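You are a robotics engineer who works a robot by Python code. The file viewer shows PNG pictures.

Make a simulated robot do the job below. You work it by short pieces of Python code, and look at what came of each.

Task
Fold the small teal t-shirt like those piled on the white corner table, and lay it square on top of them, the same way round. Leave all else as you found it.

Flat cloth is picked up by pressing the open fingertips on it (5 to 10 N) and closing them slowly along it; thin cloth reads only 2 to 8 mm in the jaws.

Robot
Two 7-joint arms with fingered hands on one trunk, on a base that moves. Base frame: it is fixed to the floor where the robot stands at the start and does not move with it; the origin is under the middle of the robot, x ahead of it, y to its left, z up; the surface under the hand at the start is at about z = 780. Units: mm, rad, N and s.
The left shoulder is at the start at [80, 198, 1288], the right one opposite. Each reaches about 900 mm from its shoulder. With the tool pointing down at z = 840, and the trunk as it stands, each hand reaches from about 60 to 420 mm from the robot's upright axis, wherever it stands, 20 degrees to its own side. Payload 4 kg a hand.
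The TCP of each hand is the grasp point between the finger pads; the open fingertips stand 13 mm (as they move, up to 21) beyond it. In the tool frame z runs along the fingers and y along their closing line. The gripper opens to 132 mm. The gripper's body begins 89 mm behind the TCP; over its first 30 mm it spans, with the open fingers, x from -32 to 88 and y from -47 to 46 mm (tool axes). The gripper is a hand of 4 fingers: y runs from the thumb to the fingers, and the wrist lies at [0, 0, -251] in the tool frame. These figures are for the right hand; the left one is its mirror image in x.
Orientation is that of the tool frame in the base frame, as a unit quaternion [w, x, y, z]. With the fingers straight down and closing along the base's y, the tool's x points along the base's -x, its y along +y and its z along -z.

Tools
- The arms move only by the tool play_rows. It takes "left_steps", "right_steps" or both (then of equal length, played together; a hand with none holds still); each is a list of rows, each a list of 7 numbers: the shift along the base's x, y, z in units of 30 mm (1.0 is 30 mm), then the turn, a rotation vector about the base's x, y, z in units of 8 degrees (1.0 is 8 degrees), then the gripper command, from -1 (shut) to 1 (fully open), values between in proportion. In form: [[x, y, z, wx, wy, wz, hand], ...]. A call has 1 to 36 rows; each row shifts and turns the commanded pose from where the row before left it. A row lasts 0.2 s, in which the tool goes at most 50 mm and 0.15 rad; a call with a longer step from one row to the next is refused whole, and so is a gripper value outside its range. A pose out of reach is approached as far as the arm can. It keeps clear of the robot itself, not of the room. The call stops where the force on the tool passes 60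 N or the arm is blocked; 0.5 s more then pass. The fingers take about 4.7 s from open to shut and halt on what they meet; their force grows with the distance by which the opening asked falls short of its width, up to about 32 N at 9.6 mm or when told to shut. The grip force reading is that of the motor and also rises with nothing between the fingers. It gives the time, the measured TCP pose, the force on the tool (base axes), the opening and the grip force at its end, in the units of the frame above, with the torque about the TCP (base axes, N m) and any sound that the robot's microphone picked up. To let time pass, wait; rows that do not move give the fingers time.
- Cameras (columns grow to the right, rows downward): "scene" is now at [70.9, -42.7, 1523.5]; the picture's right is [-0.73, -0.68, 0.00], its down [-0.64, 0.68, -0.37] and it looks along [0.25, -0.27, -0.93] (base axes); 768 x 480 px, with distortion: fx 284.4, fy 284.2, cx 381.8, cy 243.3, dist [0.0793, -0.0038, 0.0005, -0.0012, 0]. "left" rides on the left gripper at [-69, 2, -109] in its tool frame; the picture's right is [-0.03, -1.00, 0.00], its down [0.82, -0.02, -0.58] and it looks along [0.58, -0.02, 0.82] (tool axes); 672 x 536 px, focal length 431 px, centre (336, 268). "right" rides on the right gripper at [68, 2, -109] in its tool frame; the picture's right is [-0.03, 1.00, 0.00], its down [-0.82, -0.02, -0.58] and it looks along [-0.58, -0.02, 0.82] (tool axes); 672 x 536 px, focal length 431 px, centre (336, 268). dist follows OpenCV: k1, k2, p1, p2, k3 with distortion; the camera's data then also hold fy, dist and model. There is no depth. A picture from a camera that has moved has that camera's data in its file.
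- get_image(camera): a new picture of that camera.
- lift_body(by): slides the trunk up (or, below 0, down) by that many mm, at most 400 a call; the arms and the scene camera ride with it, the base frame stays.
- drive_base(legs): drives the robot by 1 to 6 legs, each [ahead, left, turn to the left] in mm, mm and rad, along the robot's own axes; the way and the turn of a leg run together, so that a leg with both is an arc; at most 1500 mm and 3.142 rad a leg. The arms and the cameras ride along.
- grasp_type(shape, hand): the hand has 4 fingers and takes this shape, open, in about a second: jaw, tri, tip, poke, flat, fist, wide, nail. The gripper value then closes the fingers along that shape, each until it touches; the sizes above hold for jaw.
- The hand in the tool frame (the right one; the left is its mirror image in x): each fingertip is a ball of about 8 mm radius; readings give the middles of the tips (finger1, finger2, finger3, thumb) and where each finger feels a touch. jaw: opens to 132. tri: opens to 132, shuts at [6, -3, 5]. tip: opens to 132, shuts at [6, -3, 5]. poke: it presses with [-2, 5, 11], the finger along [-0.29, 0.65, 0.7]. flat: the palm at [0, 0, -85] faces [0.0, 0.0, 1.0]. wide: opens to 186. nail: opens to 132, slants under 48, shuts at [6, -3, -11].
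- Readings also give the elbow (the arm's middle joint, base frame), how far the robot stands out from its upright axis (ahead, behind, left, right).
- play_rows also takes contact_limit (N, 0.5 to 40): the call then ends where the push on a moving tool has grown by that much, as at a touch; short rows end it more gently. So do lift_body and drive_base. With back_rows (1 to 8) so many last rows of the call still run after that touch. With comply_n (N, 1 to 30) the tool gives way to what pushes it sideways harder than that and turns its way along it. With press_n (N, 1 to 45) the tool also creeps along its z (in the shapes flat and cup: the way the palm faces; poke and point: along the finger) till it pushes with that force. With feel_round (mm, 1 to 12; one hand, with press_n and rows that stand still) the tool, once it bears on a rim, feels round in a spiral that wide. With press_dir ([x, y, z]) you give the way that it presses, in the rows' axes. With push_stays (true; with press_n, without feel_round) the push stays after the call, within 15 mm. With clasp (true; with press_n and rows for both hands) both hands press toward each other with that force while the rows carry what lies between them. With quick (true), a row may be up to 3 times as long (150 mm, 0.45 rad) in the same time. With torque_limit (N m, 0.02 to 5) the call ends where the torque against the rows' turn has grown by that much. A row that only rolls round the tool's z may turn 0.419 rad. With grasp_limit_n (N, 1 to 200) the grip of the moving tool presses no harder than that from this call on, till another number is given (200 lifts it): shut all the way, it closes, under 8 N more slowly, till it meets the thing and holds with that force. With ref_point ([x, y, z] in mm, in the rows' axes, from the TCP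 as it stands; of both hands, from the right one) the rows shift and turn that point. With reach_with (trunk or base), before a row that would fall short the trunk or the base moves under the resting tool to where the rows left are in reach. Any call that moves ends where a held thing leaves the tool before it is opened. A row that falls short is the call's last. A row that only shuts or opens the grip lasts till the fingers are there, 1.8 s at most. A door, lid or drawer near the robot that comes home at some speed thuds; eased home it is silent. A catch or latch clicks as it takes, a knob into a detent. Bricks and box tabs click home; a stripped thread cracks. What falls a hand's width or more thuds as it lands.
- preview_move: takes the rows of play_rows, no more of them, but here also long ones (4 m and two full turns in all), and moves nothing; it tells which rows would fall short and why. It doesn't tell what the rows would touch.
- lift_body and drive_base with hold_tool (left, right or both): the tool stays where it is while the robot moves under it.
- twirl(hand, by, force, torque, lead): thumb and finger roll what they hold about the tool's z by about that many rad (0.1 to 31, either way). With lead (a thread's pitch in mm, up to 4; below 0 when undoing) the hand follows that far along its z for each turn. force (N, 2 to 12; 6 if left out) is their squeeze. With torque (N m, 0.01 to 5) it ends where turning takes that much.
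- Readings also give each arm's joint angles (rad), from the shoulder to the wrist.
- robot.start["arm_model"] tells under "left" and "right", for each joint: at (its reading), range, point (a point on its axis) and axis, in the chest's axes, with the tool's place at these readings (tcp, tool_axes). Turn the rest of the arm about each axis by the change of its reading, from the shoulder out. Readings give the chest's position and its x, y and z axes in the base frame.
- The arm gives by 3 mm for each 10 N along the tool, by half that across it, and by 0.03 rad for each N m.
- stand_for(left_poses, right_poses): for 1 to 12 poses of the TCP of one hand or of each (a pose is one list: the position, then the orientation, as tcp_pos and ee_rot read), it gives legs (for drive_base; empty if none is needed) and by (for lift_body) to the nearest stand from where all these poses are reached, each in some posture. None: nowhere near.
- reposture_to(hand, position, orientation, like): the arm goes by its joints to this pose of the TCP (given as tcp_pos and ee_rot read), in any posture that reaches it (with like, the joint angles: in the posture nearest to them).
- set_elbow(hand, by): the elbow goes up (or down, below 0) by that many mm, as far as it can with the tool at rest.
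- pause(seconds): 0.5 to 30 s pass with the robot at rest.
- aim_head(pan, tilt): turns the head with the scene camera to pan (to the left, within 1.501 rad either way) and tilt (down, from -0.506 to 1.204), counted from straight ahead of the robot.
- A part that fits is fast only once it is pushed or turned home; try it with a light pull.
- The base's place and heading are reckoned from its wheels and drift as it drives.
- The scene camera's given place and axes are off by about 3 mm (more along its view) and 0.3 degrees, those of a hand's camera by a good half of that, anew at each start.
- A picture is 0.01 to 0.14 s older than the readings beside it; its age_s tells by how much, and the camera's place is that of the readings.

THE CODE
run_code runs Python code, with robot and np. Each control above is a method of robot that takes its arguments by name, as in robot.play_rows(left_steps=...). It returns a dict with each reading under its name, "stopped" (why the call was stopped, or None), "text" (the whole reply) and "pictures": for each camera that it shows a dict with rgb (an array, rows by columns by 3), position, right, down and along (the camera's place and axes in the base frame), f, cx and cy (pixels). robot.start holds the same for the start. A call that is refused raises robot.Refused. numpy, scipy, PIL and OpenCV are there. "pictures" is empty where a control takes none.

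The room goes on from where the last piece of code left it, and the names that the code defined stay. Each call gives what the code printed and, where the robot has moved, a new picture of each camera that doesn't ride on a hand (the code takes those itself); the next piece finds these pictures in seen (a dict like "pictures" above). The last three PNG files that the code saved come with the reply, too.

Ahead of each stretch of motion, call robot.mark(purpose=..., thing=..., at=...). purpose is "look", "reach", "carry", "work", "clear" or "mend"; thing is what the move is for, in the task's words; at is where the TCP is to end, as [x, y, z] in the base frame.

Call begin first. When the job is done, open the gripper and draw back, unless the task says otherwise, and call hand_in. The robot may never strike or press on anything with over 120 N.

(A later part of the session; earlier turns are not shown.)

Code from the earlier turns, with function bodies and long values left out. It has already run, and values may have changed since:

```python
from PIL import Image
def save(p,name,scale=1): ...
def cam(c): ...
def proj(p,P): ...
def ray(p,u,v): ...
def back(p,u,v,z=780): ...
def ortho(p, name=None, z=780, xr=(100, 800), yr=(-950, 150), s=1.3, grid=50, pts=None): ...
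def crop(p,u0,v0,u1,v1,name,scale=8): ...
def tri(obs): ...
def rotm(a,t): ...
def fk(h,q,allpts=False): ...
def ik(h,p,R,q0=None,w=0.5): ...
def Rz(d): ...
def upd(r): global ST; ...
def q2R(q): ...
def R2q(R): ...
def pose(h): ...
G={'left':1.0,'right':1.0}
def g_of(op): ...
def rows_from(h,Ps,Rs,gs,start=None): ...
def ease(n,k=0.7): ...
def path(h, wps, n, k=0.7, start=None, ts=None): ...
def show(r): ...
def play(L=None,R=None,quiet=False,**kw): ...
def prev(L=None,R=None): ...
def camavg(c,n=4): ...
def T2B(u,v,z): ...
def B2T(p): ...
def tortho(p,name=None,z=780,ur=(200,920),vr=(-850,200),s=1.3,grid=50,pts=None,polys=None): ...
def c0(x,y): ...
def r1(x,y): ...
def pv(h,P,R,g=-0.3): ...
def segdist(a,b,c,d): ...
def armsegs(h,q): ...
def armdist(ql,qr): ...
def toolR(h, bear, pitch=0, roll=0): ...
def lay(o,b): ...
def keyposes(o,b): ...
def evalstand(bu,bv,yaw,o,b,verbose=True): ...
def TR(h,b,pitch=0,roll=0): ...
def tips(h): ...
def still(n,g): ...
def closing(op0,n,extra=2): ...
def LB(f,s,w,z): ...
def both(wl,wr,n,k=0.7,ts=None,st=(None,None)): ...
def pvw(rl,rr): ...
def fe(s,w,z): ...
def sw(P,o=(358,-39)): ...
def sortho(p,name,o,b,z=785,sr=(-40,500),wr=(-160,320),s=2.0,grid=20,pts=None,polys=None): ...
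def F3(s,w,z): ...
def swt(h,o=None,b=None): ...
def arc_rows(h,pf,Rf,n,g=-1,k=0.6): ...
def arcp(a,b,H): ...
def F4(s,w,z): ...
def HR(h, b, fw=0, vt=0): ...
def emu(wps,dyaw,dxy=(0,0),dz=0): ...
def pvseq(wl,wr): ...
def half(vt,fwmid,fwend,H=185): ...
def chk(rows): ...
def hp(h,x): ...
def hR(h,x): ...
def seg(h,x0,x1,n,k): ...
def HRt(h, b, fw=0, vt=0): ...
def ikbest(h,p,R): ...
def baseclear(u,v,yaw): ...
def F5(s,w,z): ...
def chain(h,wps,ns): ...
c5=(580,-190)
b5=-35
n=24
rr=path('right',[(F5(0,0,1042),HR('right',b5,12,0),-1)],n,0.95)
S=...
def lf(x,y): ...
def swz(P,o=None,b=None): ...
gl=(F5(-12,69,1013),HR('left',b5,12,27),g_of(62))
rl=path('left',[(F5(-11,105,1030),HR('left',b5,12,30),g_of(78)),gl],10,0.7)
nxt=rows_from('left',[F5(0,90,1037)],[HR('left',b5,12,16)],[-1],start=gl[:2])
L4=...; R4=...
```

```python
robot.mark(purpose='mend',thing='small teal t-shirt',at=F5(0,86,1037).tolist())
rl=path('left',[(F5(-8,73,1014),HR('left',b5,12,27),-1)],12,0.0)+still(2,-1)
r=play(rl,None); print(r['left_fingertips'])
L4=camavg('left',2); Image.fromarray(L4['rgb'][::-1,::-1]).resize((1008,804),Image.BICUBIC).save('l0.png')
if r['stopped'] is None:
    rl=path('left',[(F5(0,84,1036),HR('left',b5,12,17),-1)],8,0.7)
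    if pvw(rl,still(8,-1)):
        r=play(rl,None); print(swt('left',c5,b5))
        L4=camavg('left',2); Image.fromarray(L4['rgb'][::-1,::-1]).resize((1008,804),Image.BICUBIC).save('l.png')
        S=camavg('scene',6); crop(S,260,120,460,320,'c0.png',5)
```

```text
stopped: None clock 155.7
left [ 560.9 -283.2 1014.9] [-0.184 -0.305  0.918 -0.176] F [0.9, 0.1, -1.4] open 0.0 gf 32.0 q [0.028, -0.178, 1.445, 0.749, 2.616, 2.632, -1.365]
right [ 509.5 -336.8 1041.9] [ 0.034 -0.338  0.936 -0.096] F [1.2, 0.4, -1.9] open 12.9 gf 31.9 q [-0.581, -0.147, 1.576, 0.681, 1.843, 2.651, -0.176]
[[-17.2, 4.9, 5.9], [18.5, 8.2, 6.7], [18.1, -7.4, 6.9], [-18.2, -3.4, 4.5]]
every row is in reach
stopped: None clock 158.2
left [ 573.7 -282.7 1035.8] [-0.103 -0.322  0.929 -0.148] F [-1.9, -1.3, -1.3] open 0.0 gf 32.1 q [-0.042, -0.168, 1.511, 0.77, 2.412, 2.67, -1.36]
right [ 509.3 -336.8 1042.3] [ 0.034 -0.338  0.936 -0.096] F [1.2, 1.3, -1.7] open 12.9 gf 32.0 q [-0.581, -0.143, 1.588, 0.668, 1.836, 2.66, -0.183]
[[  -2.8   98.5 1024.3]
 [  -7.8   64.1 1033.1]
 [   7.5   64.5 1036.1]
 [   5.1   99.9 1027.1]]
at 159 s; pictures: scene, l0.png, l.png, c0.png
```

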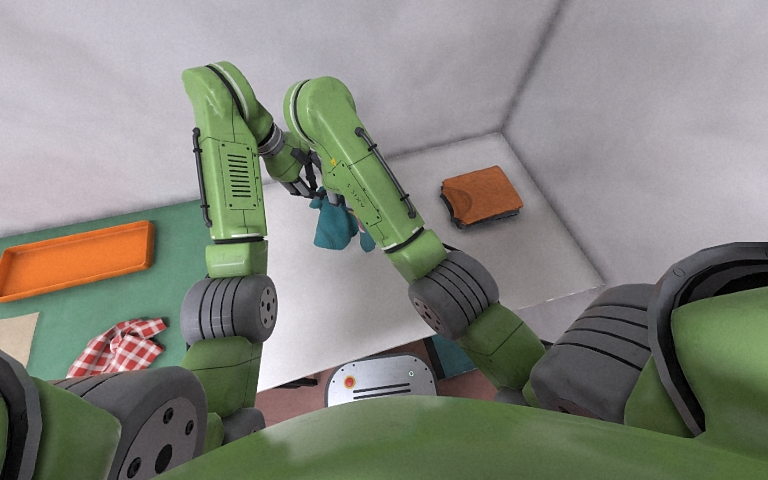

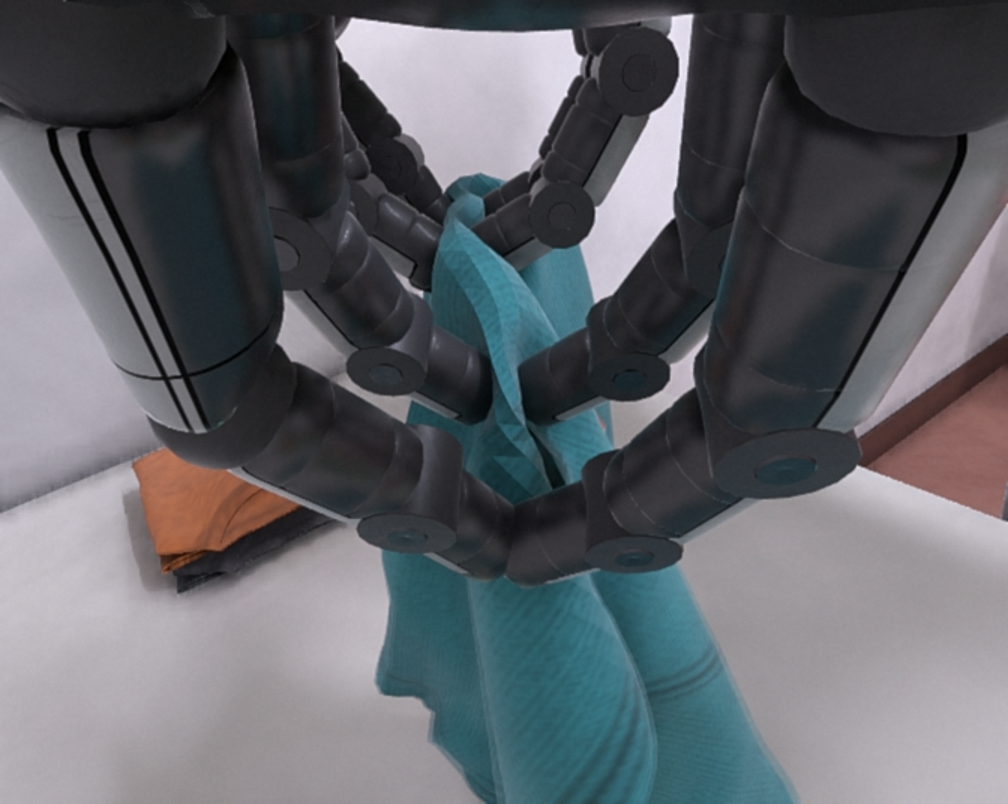

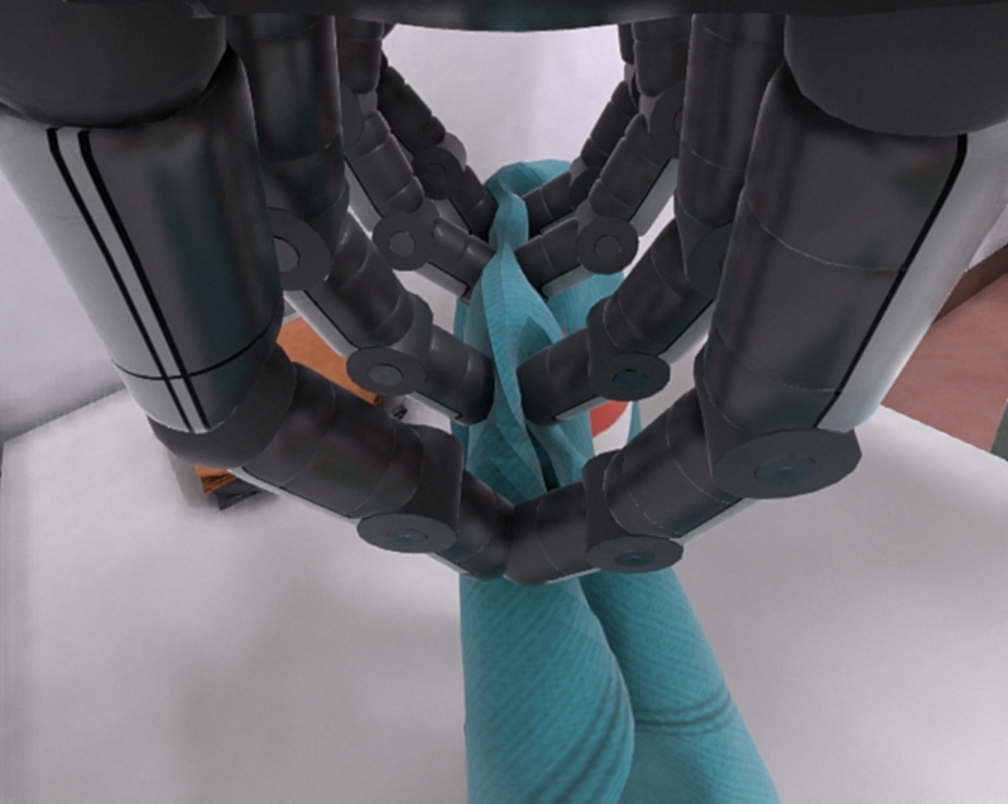

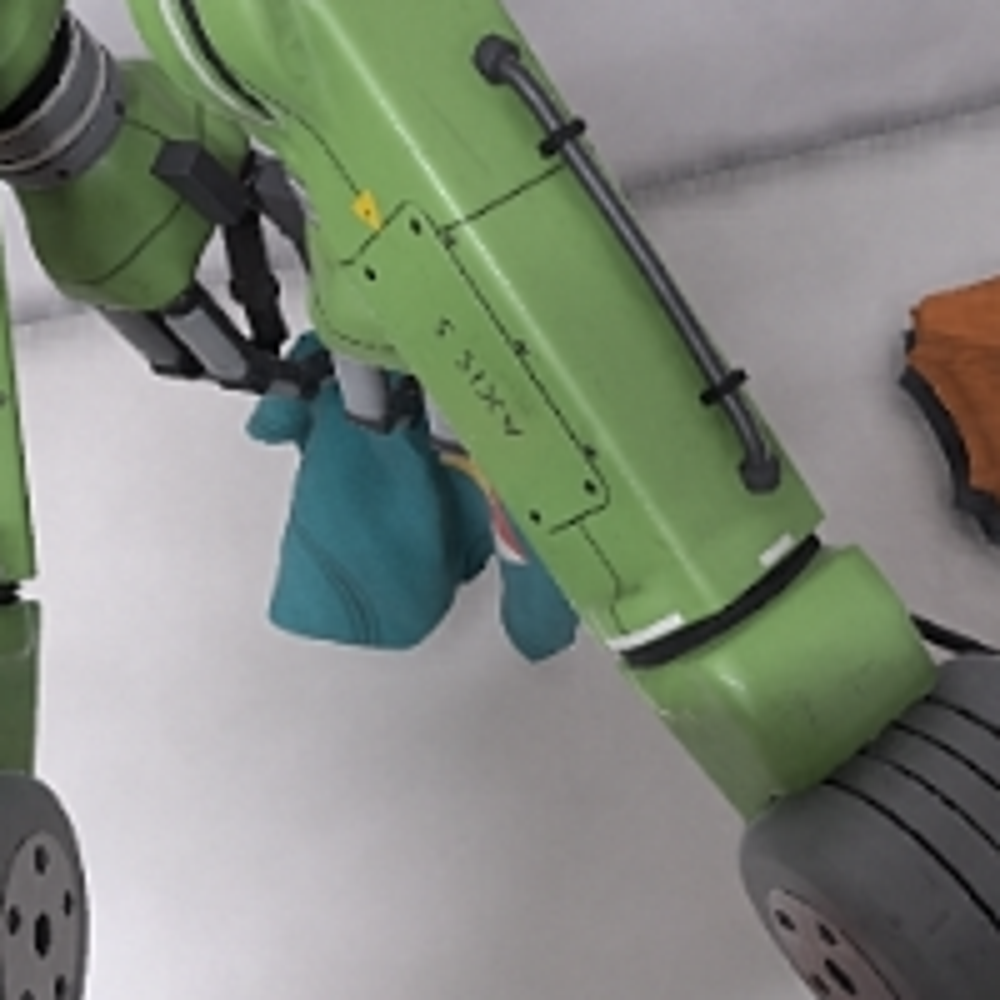

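```python
for nm,xy,z in [('sleeve tip',(268,622),830),('seam bottom',(375,648),825),('next',(415,648),825),('valley',(457,587),830),('collar',(492,555),850),('right lobe',(532,660),820),('hem corner',(248,432),870)]:
    print(nm,swz(back(S,260+xy[0]/5,120+xy[1]/5,z)))
R4=camavg('right',2); Image.fromarray(R4['rgb'][::-1,::-1]).resize((1344,1072),Image.BICUBIC).save('r.png')
S=camavg('scene',16)
im=S['rgb'][185:262,300:385].astype(float); im=np.clip((im/255)**0.7*330-20,0,255).astype(np.uint8)
Image.fromarray(im).resize((85*12,77*12),Image.BICUBIC).save('c0.png')
```

```text
sleeve tip [-56. 111. 830.]
seam bottom [-50.  49. 825.]
next [-43.  28. 825.]
valley [ -1.  18. 830.]
collar [ 15.   1. 850.]
right lobe [-27. -37. 820.]
hem corner [ 37. 156. 870.]
at 162 s; pictures: r.png, c0.png
```

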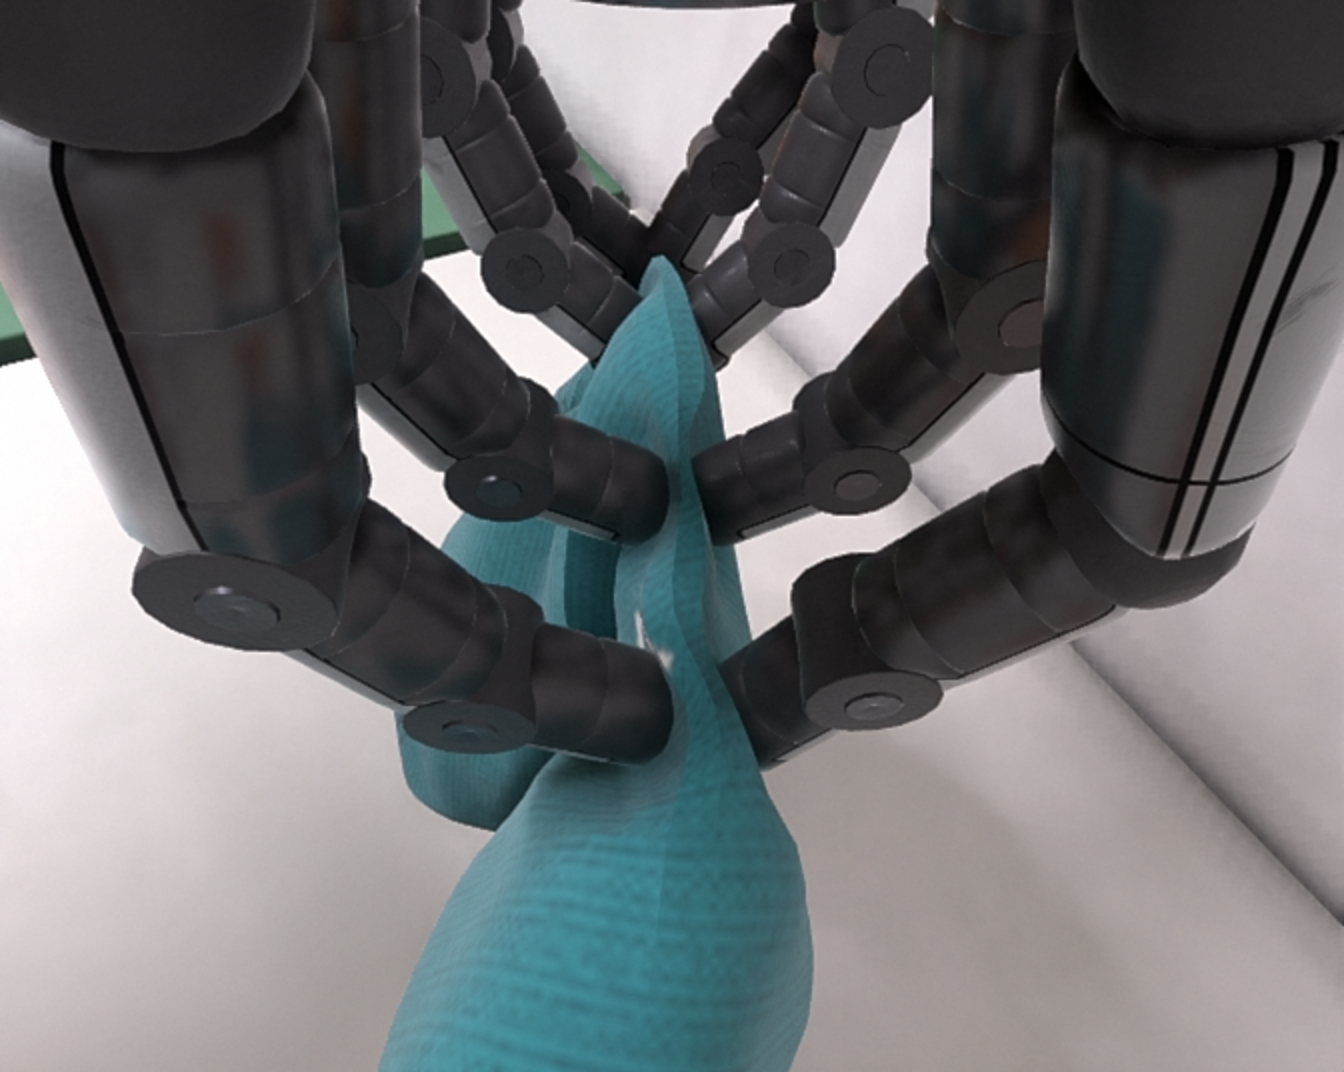

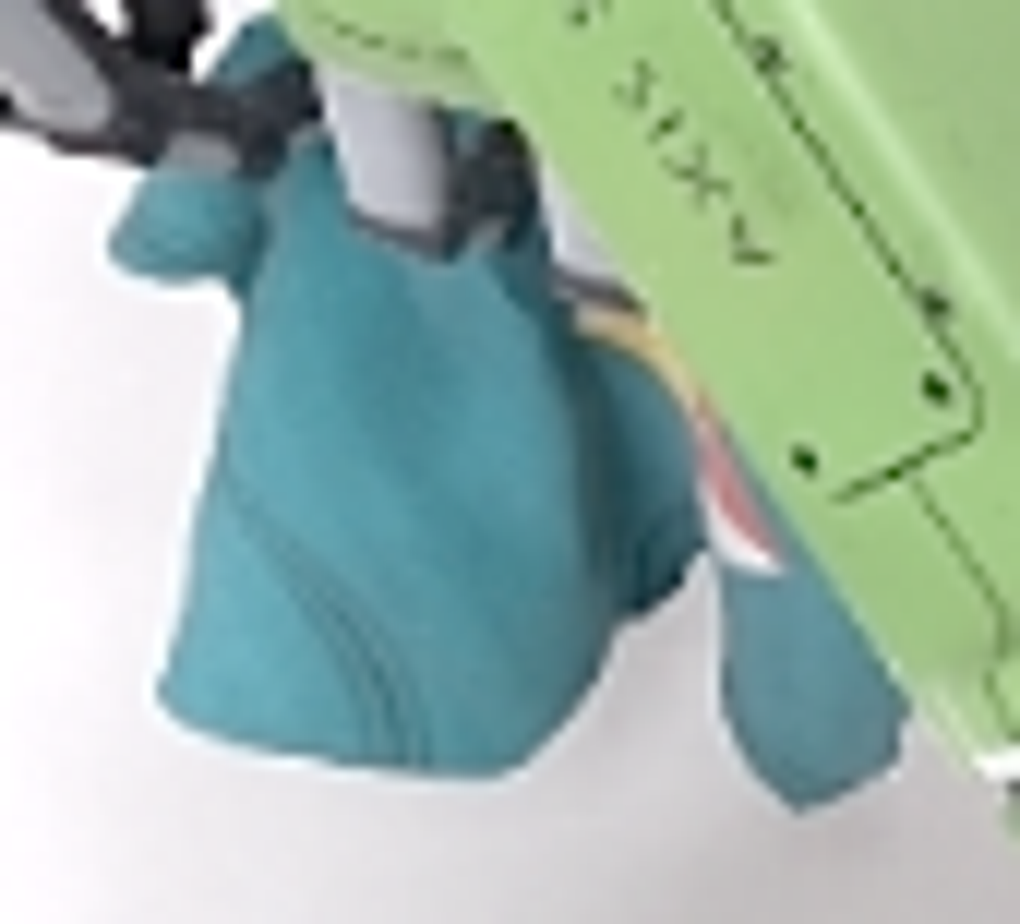

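```python
def pair(c,b,z,fw,vl=17,vr=0,dw=84,dz=-6):
    f=lay(c,b); return (T2B(*f(0,dw,z+dz)),HR('left',b,fw,vl),-1),(T2B(*f(0,0,z)),HR('right',b,fw,vr),-1)
A=pair((690,-235),-25,1040,16,18,2); B=pair((600,-205),-24,950,12,17,2); C=pair((470,-165),-22,812,8,17,2)
rl1,rr1=both([A[0]],[A[1]],12,0.9)
rl2,rr2=both([B[0],C[0]],[B[1],C[1]],22,0.7,st=(A[0][:2],A[1][:2]))
if pvw(rl1+rl2,rr1+rr2):
    robot.mark(purpose='mend',thing='small teal t-shirt',at=C[1][0].tolist())
    r=play(rl1+rl2,rr1+rr2)
    L4=camavg('left',2); save(L4,'l.png',1.3)
    R4=cam('right'); save(R4,'r.png',1.3)
    S=camavg('scene',8); tortho(S,'o0.png',z=792,ur=(380,820),vr=(-450,50),s=2.2)
```

```text
every row is in reach
stopped: None clock 171.4
left [ 460.3 -216.1  806.1] [-0.103 -0.427  0.889 -0.129] F [0.4, -0.8, 1.3] open 0.0 gf 32.1 q [-0.047, -0.641, 0.948, 1.428, 2.794, 2.011, -0.82]
right [ 409.3 -283.1  811.5] [ 0.048 -0.446  0.892 -0.056] F [0.6, -0.4, 0.4] open 12.6 gf 31.6 q [-0.709, -0.504, 0.984, 1.292, 2.37, 2.033, 0.22]
at 172 s; pictures: scene, l.png, r.png, o0.png
```

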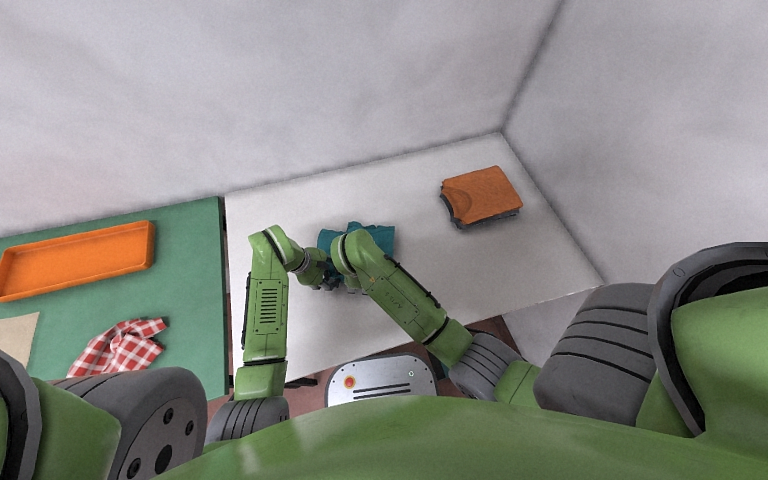

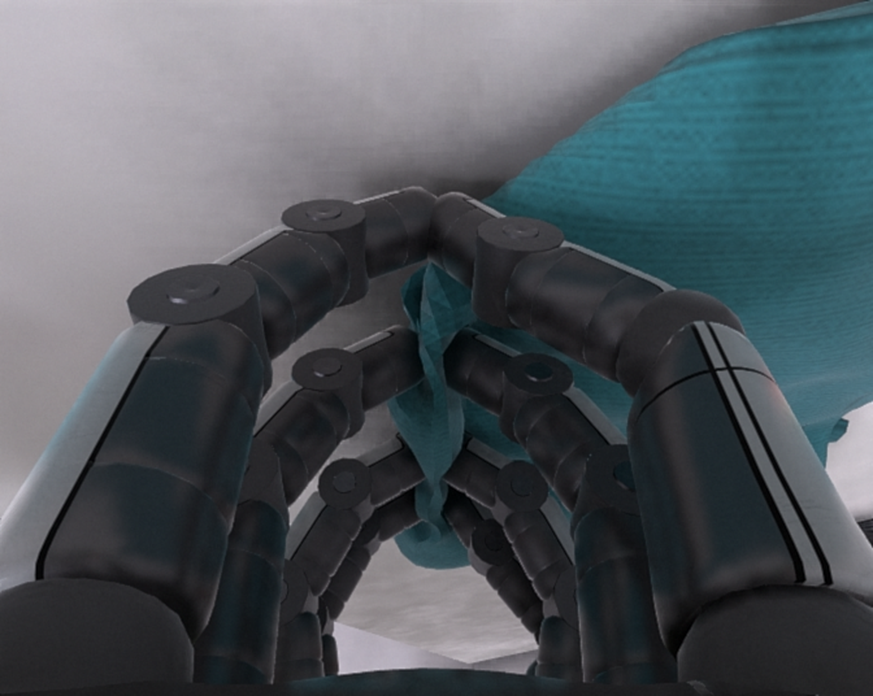

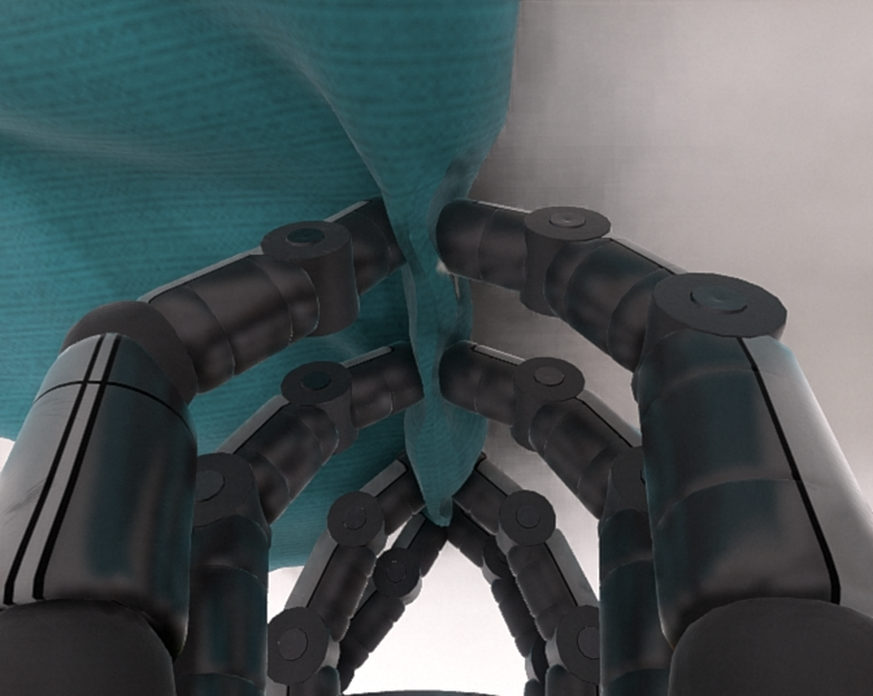

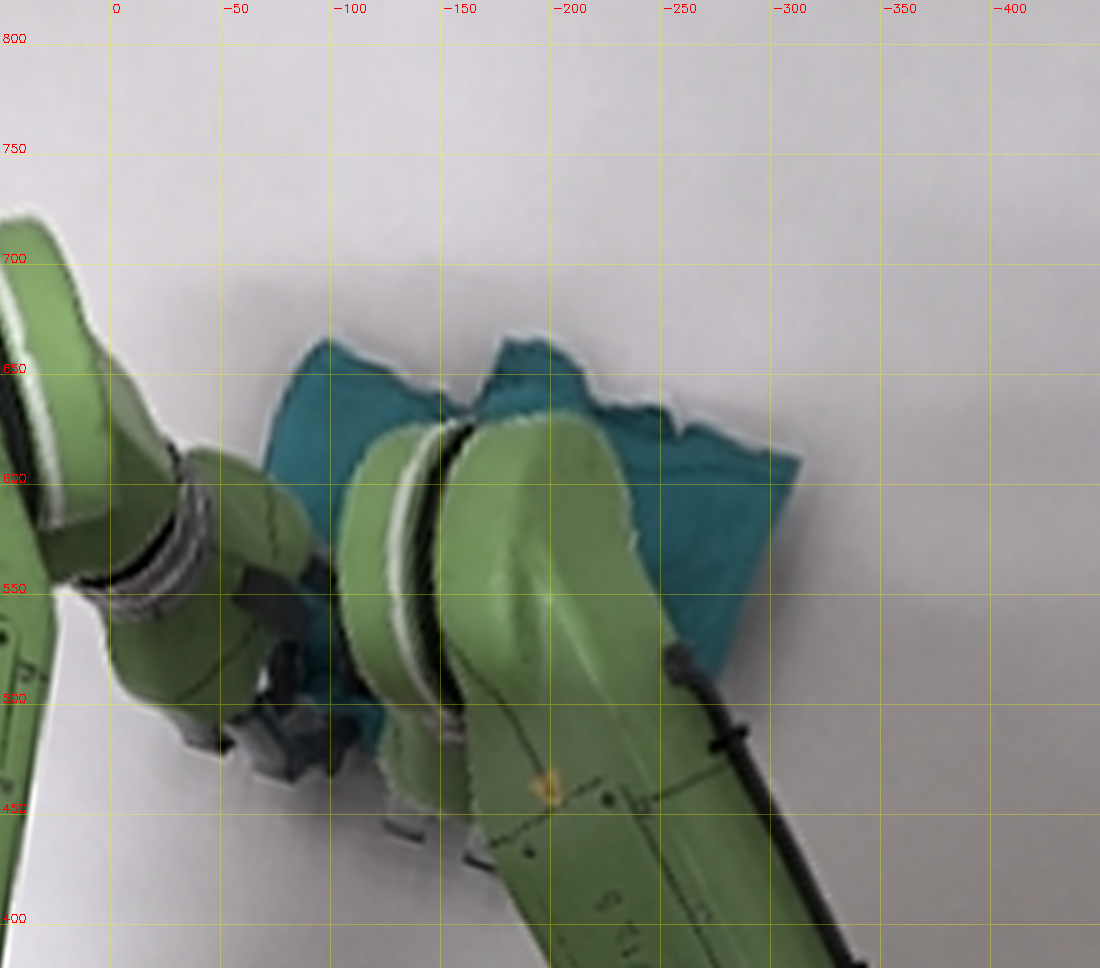

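```python
b6=-22; c6=(470,-165); f6=lay(c6,b6)
def F6(s,w,z): return T2B(*f6(s,w,z))
pl,Rl_=pose('left'); pr,Rr_=pose('right')
wl=[(pl+[0,0,2],Rl_,g_of(30)),(F6(10,105,860),HR('left',b6,5,12),g_of(55)),(F6(150,175,915),HR('left',b6,0,4),g_of(100))]
wr=[(pr+[0,0,2],Rr_,g_of(36)),(F6(10,-15,865),HR('right',b6,5,2),g_of(60)),(F6(150,-140,915),HR('right',b6,5,4),g_of(100))]
rl,rr=both(wl,wr,20,0.3,ts=[0,0.27,0.5,1]); print(chk(rl),chk(rr))
if pvw(rl,rr):
    robot.mark(purpose='mend',thing='small teal t-shirt',at=wl[-1][0].tolist())
    r=play(rl,rr)
    L4=camavg('left',3); Image.fromarray(L4['rgb'][::-1,::-1]).resize((1344,1072),Image.BICUBIC).save('l.png')
    R4=camavg('right',3); Image.fromarray(R4['rgb'][::-1,::-1]).resize((1344,1072),Image.BICUBIC).save('r.png')
    S=camavg('scene',10); sortho(S,'o0.png',c6,b6,z=795,sr=(-80,280),wr=(-180,220),s=2.7)
```

```text
(np.float64(18.8), np.float64(0.027)) (np.float64(22.9), np.float64(0.014))
every row is in reach
stopped: None clock 178.2
left [ 635.5 -235.2  913.8] [-0.032 -0.442  0.896 -0.015] F [-1.0, 1.0, 0.7] open 96.9 gf 0.1 q [-0.04, 0.049, 1.096, 0.724, 2.3, 2.403, -1.068]
right [ 444.7 -485.8  914.8] [ 0.051 -0.444  0.894 -0.022] F [0.0, -1.0, 1.2] open 97.9 gf 0.1 q [-0.099, -0.398, 1.299, 1.058, 2.309, 2.351, -0.553]
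at 178 s; pictures: scene, l.png, r.png, o0.png
```

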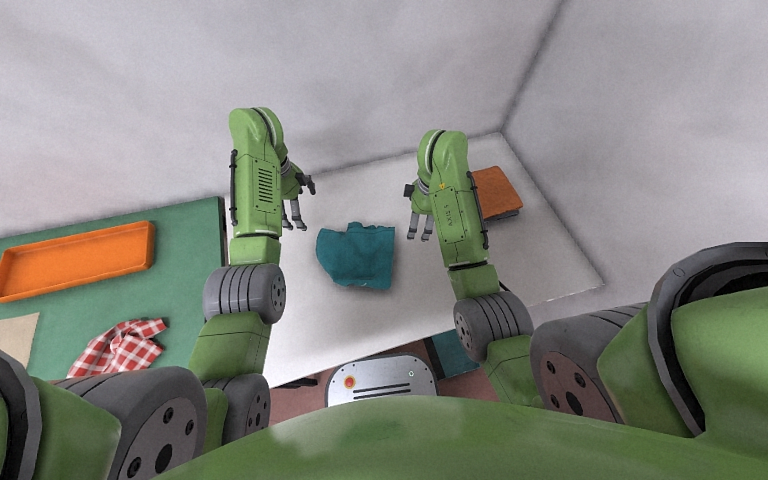

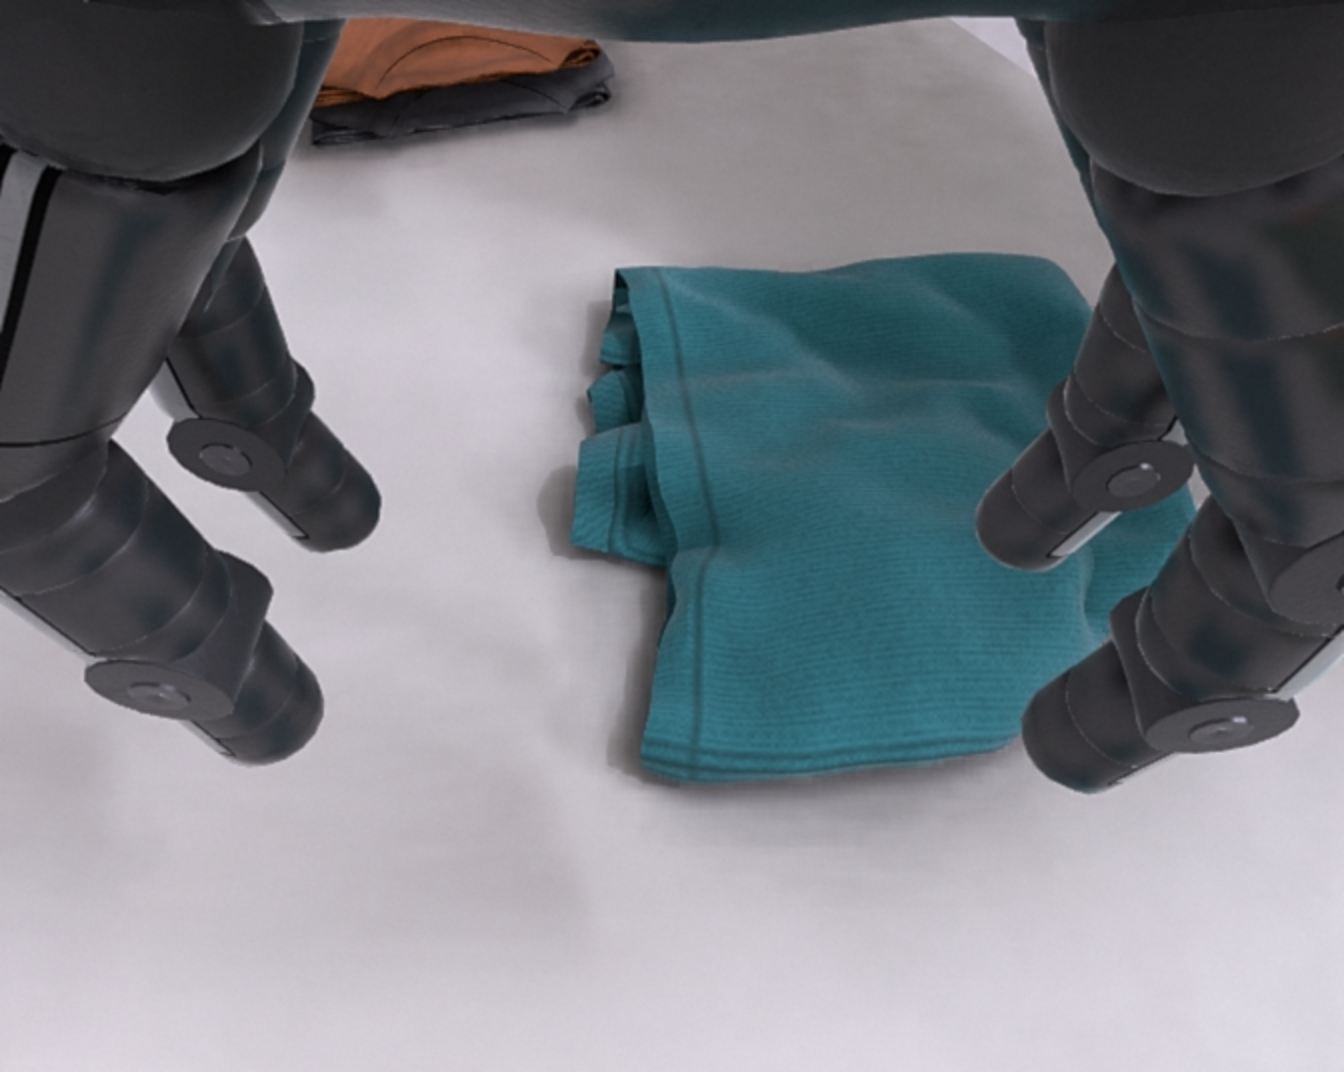

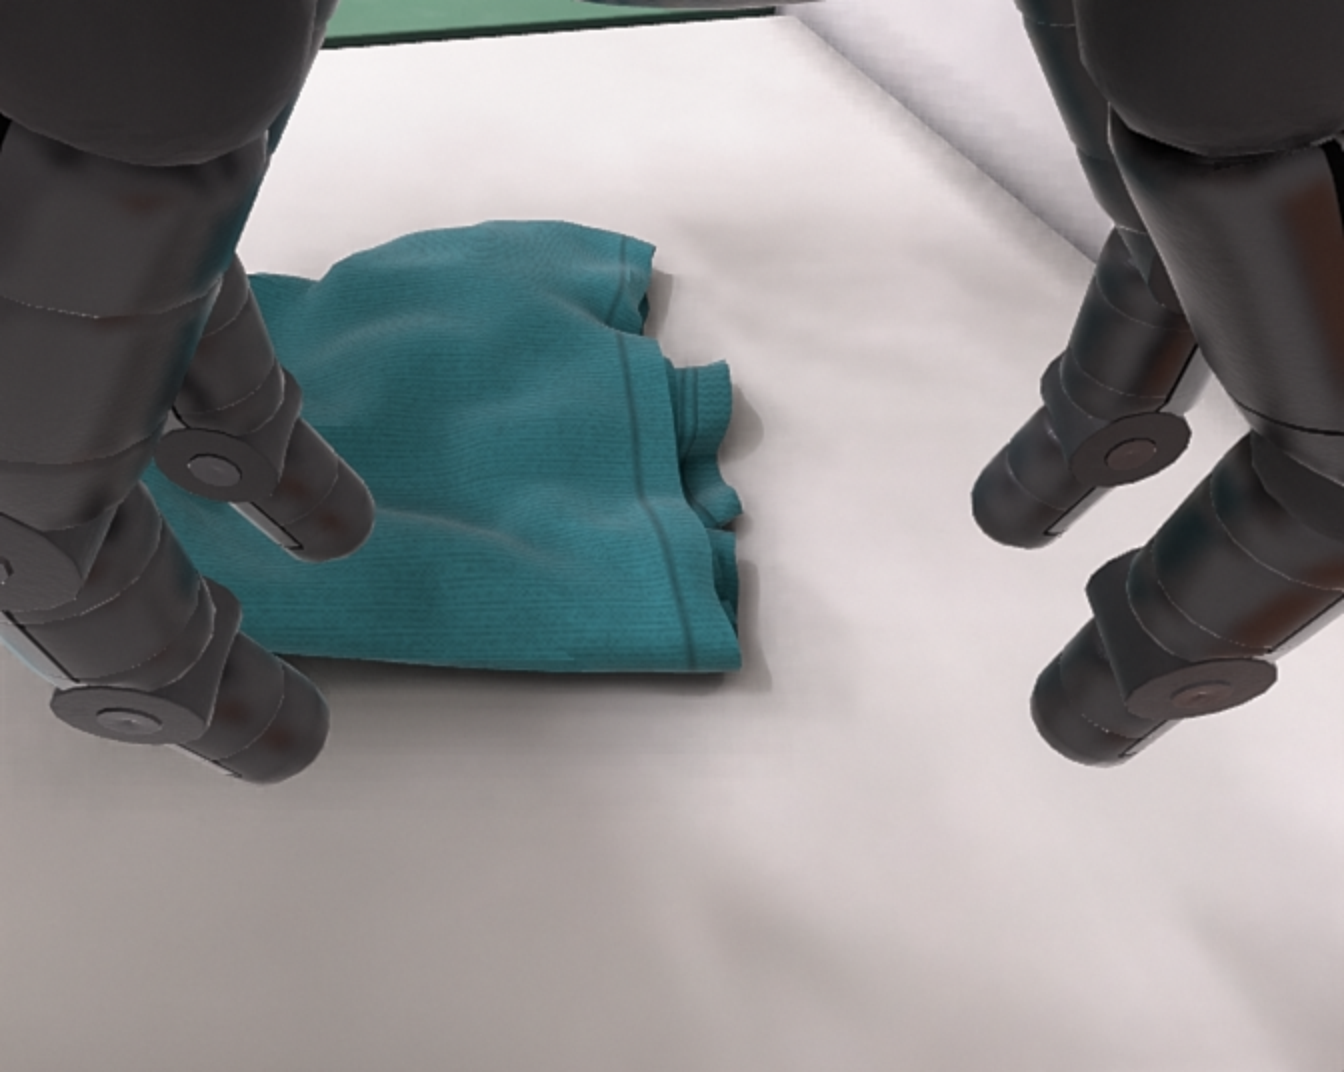

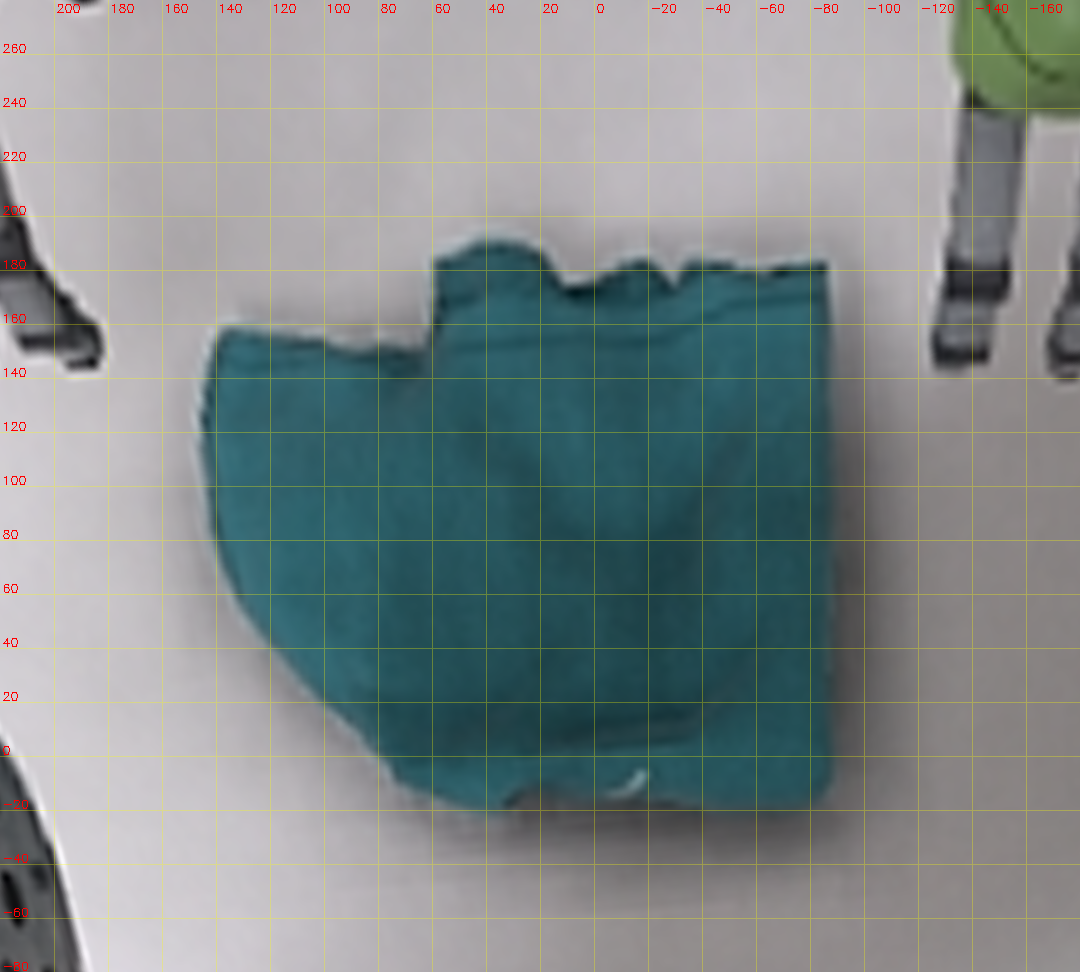

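```python
def s6(P): return swz(P,c6,b6)
for nm,a,b in [('hem L corner',(643,760),(655,247)),('hem L stitch',(690,765),(624,236)),('hem R corner',(617,270),(740,667)),('hem R stitch',(657,268),(694,668)),('collar L tip',(571,543),(727,361)),('collar R tip',(586,395),(742,515)),('R shoulder',(600,360),(735,532))]:
    X,e=tri([(L4,*lf(*a)),(R4,*lf(*b))]); print(nm,s6(X),np.round(e,1).ravel())
# dense height map of the top layer by plane sweep
from scipy.ndimage import gaussian_filter
def gray(p,z):
    im=sortho(p,None,c6,b6,z=z,sr=(-40,220),wr=(-120,180),s=2,grid=0).astype(float); g=np.log(im[...,1]+8)
    g=gaussian_filter(g,1.0)-gaussian_filter(g,5); return g
zs=np.arange(778,832,1.5); sc=[]
for z in zs:
    a,b=gray(L4,z),gray(R4,z)
    sc.append(gaussian_filter(a*b,10)/np.sqrt(gaussian_filter(a*a,10)*gaussian_filter(b*b,10)+1e-12))
sc=np.array(sc); Z=zs[sc.argmax(0)]; C=sc.max(0)
for s_ in range(170,59,-15):
    print(s_,' '.join(f"{Z[int((220-s_)*2),int((180-w)*2)]:.0f}" if C[int((220-s_)*2),int((180-w)*2)]>0.35 else '  .' for w in range(140,-91,-15)))
print('    '+' '.join(f"{w:3d}" for w in range(140,-91,-15)))
Image.fromarray(L4['rgb'][::-1,::-1][230:420,250:540]).resize((1160,760),Image.BICUBIC).save('l.png')
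im=R4['rgb'][::-1,::-1][90:360,200:420].astype(float); im=np.clip((im/255)**0.6*255,0,255).astype(np.uint8)
Image.fromarray(im).resize((880,1080),Image.BICUBIC).save('r.png')
```

```text
hem L corner [160. 148. 791.] [3.4 0.2 1.9 0.1]
hem L stitch [146. 150. 795.] [1.9 0.  1.  0.1]
hem R corner [182. -82. 795.] [ 2.7  0.5  3.9 -0.1]
hem R stitch [166. -83. 796.] [4.8 0.6 7.1 0. ]
collar L tip [189.  69. 789.] [ 3.8  0.5  3.  -0.2]
collar R tip [190. -12. 784.] [ 2.5  0.4  2.6 -0.2]
R shoulder [185. -26. 791.] [ 2.7  0.4  3.1 -0.2]
170 780   . 808 782   .   .   . 812 814 814 810 808   . 778   .   .
155   . 796 788   .   .   .   .   . 816 814 811 808 814   .   . 794
140   . 778 786   .   .   .   . 817 816 816 811 808   .   .   . 793
125   .   .   .   .   .   .   .   .   .   .   .   . 826   .   . 793
110   .   .   .   .   .   .   .   .   .   .   .   .   .   . 778 793
95   .   .   .   .   .   .   .   .   .   .   .   .   .   .   . 793
80   .   .   .   .   .   .   .   .   .   .   .   .   .   .   . 794
65   .   .   .   .   .   .   .   .   .   .   .   .   . 817 817   .
    140 125 110  95  80  65  50  35  20   5 -10 -25 -40 -55 -70 -85
at 178 s; pictures: l.png, r.png
```

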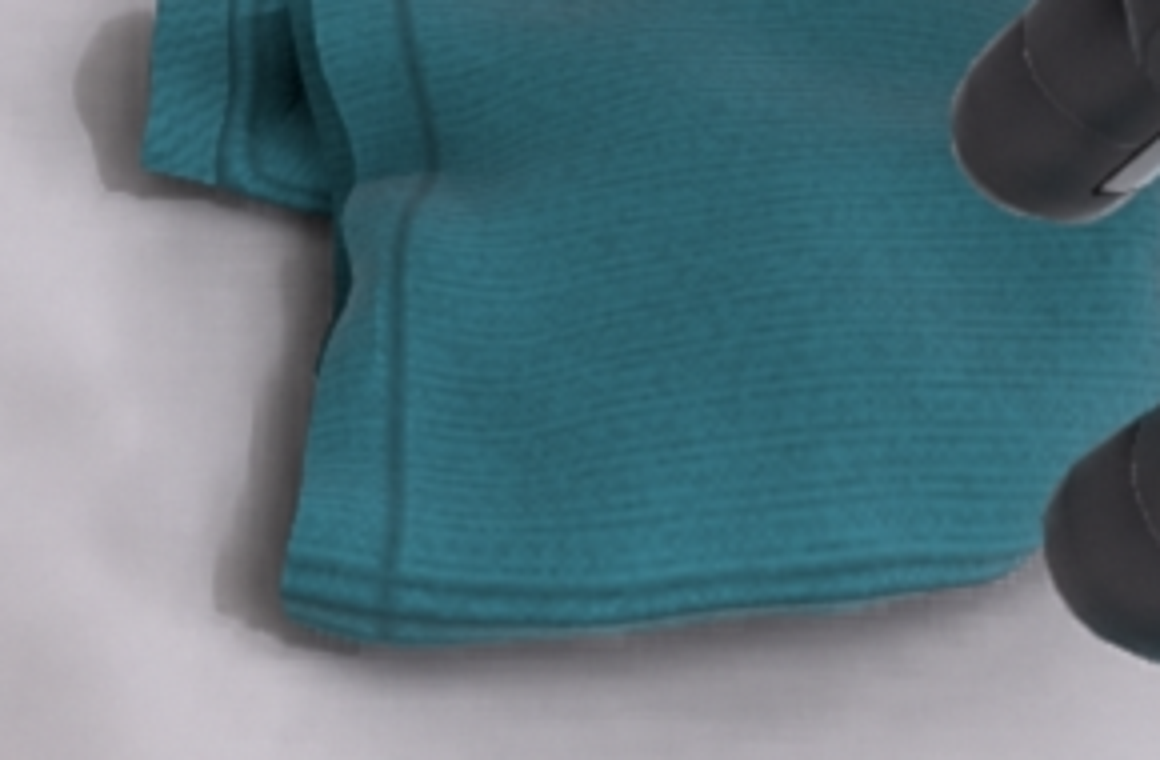

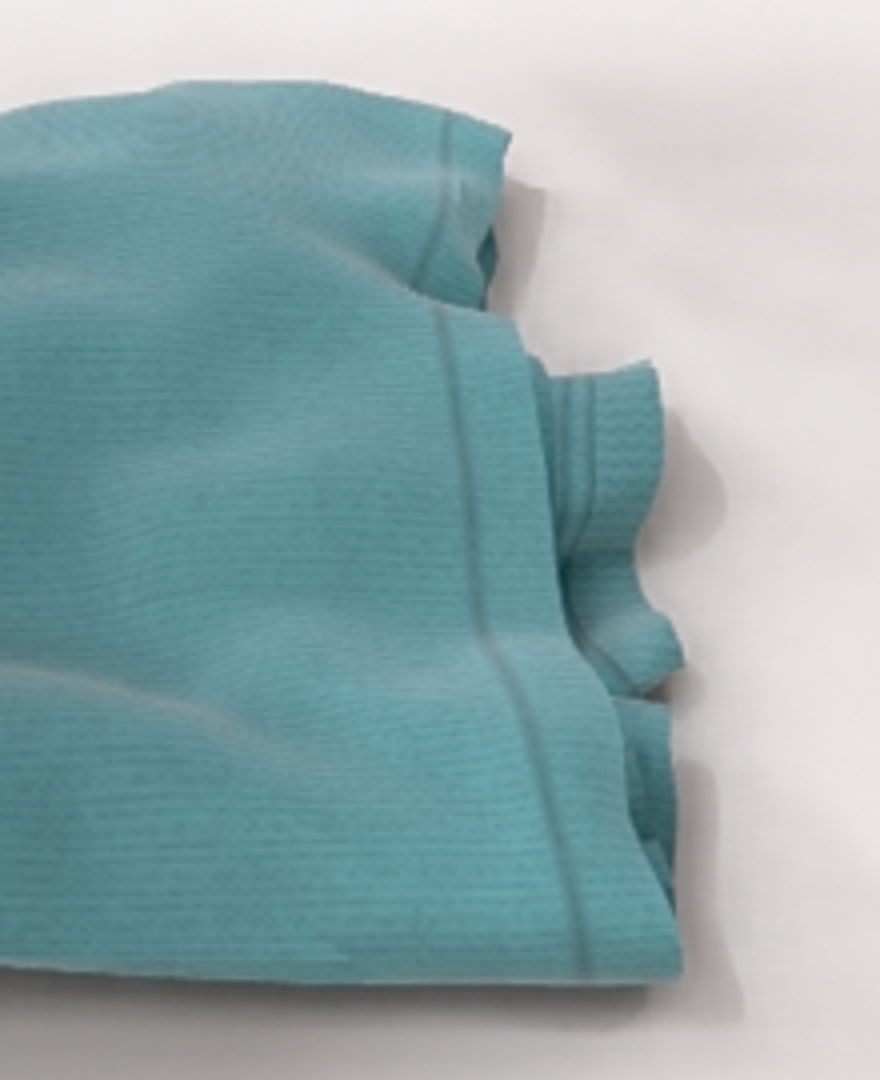

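```python
robot.mark(purpose='mend',thing='small teal t-shirt',at=F6(139,156,796).tolist())
rl=path('left',[(F6(140,158,840),HR('left',b6,0,0),g_of(34)),(F6(139,156,801),HR('left',b6,0,0),g_of(26))],16,0.6,ts=[0,0.72,1])
if pvw(rl,still(16,G['right'])):
    r=play(rl,None,quiet=True)
    if r['stopped'] is None:
        r=play(still(8,g_of(26)),None,press_n=7); print(swt('left',c6,b6))
        Lp=cam('left'); Image.fromarray(Lp['rgb'][::-1,::-1]).resize((1008,804),Image.BICUBIC).save('l0.png')
        if r['stopped'] is None and r['left_force'][2]>4.5:
            r=play(closing(26,6),None,press_n=7); print(r['left_fingertips'])
            r=play(path('left',[(F6(128,158,845),HR('left',b6,0,0),-1)],6,0.5),None)
    L4=cam('left'); Image.fromarray(L4['rgb'][::-1,::-1]).resize((1008,804),Image.BICUBIC).save('l.png')
    R4=cam('right'); Image.fromarray(R4['rgb'][::-1,::-1]).resize((1344,1072),Image.BICUBIC).save('r.png')
```

```text
every row is in reach
stopped: None clock 183.7
left [ 615.2 -243.5  795.6] [ 0.001 -0.444  0.896  0.002] F [-2.0, 2.9, 7.9] open 25.5 gf 0.0 q [-0.115, 0.049, 0.78, 0.817, 2.464, 2.021, -0.77]
right [ 444.3 -485.7  914.9] [ 0.051 -0.444  0.894 -0.022] F [-0.5, -0.6, 1.3] open 97.9 gf 0.0 q [-0.098, -0.396, 1.295, 1.056, 2.311, 2.351, -0.553]
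[[119.3 173.8 790.5]
 [118.3 137.8 790.8]
 [160.3 137.3 790.1]
 [159.9 176.1 790.1]]
stopped: None clock 187.1
left [ 615.1 -243.9  794.8] [ 0.005 -0.445  0.896  0.   ] F [0.6, 0.4, 6.4] open 0.0 gf 32.0 q [-0.119, 0.044, 0.778, 0.824, 2.464, 2.012, -0.761]
right [ 444.2 -485.8  915.1] [ 0.051 -0.444  0.894 -0.022] F [-0.3, -1.2, 1.1] open 97.9 gf 0.1 q [-0.099, -0.396, 1.297, 1.056, 2.311, 2.351, -0.553]
[[-17.8, 4.7, 6.1], [17.8, 8.0, 4.5], [18.3, -9.0, 3.2], [-19.0, -4.2, 5.5]]
stopped: None clock 188.8
left [ 606.8 -234.9  841.4] [-0.002 -0.445  0.896  0.003] F [1.2, 0.4, -0.8] open 0.0 gf 31.9 q [-0.106, -0.049, 0.944, 0.867, 2.36, 2.208, -0.885]
right [ 444.6 -485.9  914.8] [ 0.051 -0.444  0.894 -0.022] F [-0.7, -0.4, -0.1] open 97.9 gf 0.0 q [-0.099, -0.398, 1.297, 1.058, 2.309, 2.353, -0.553]
at 189 s; pictures: scene, l0.png, l.png, r.png
```

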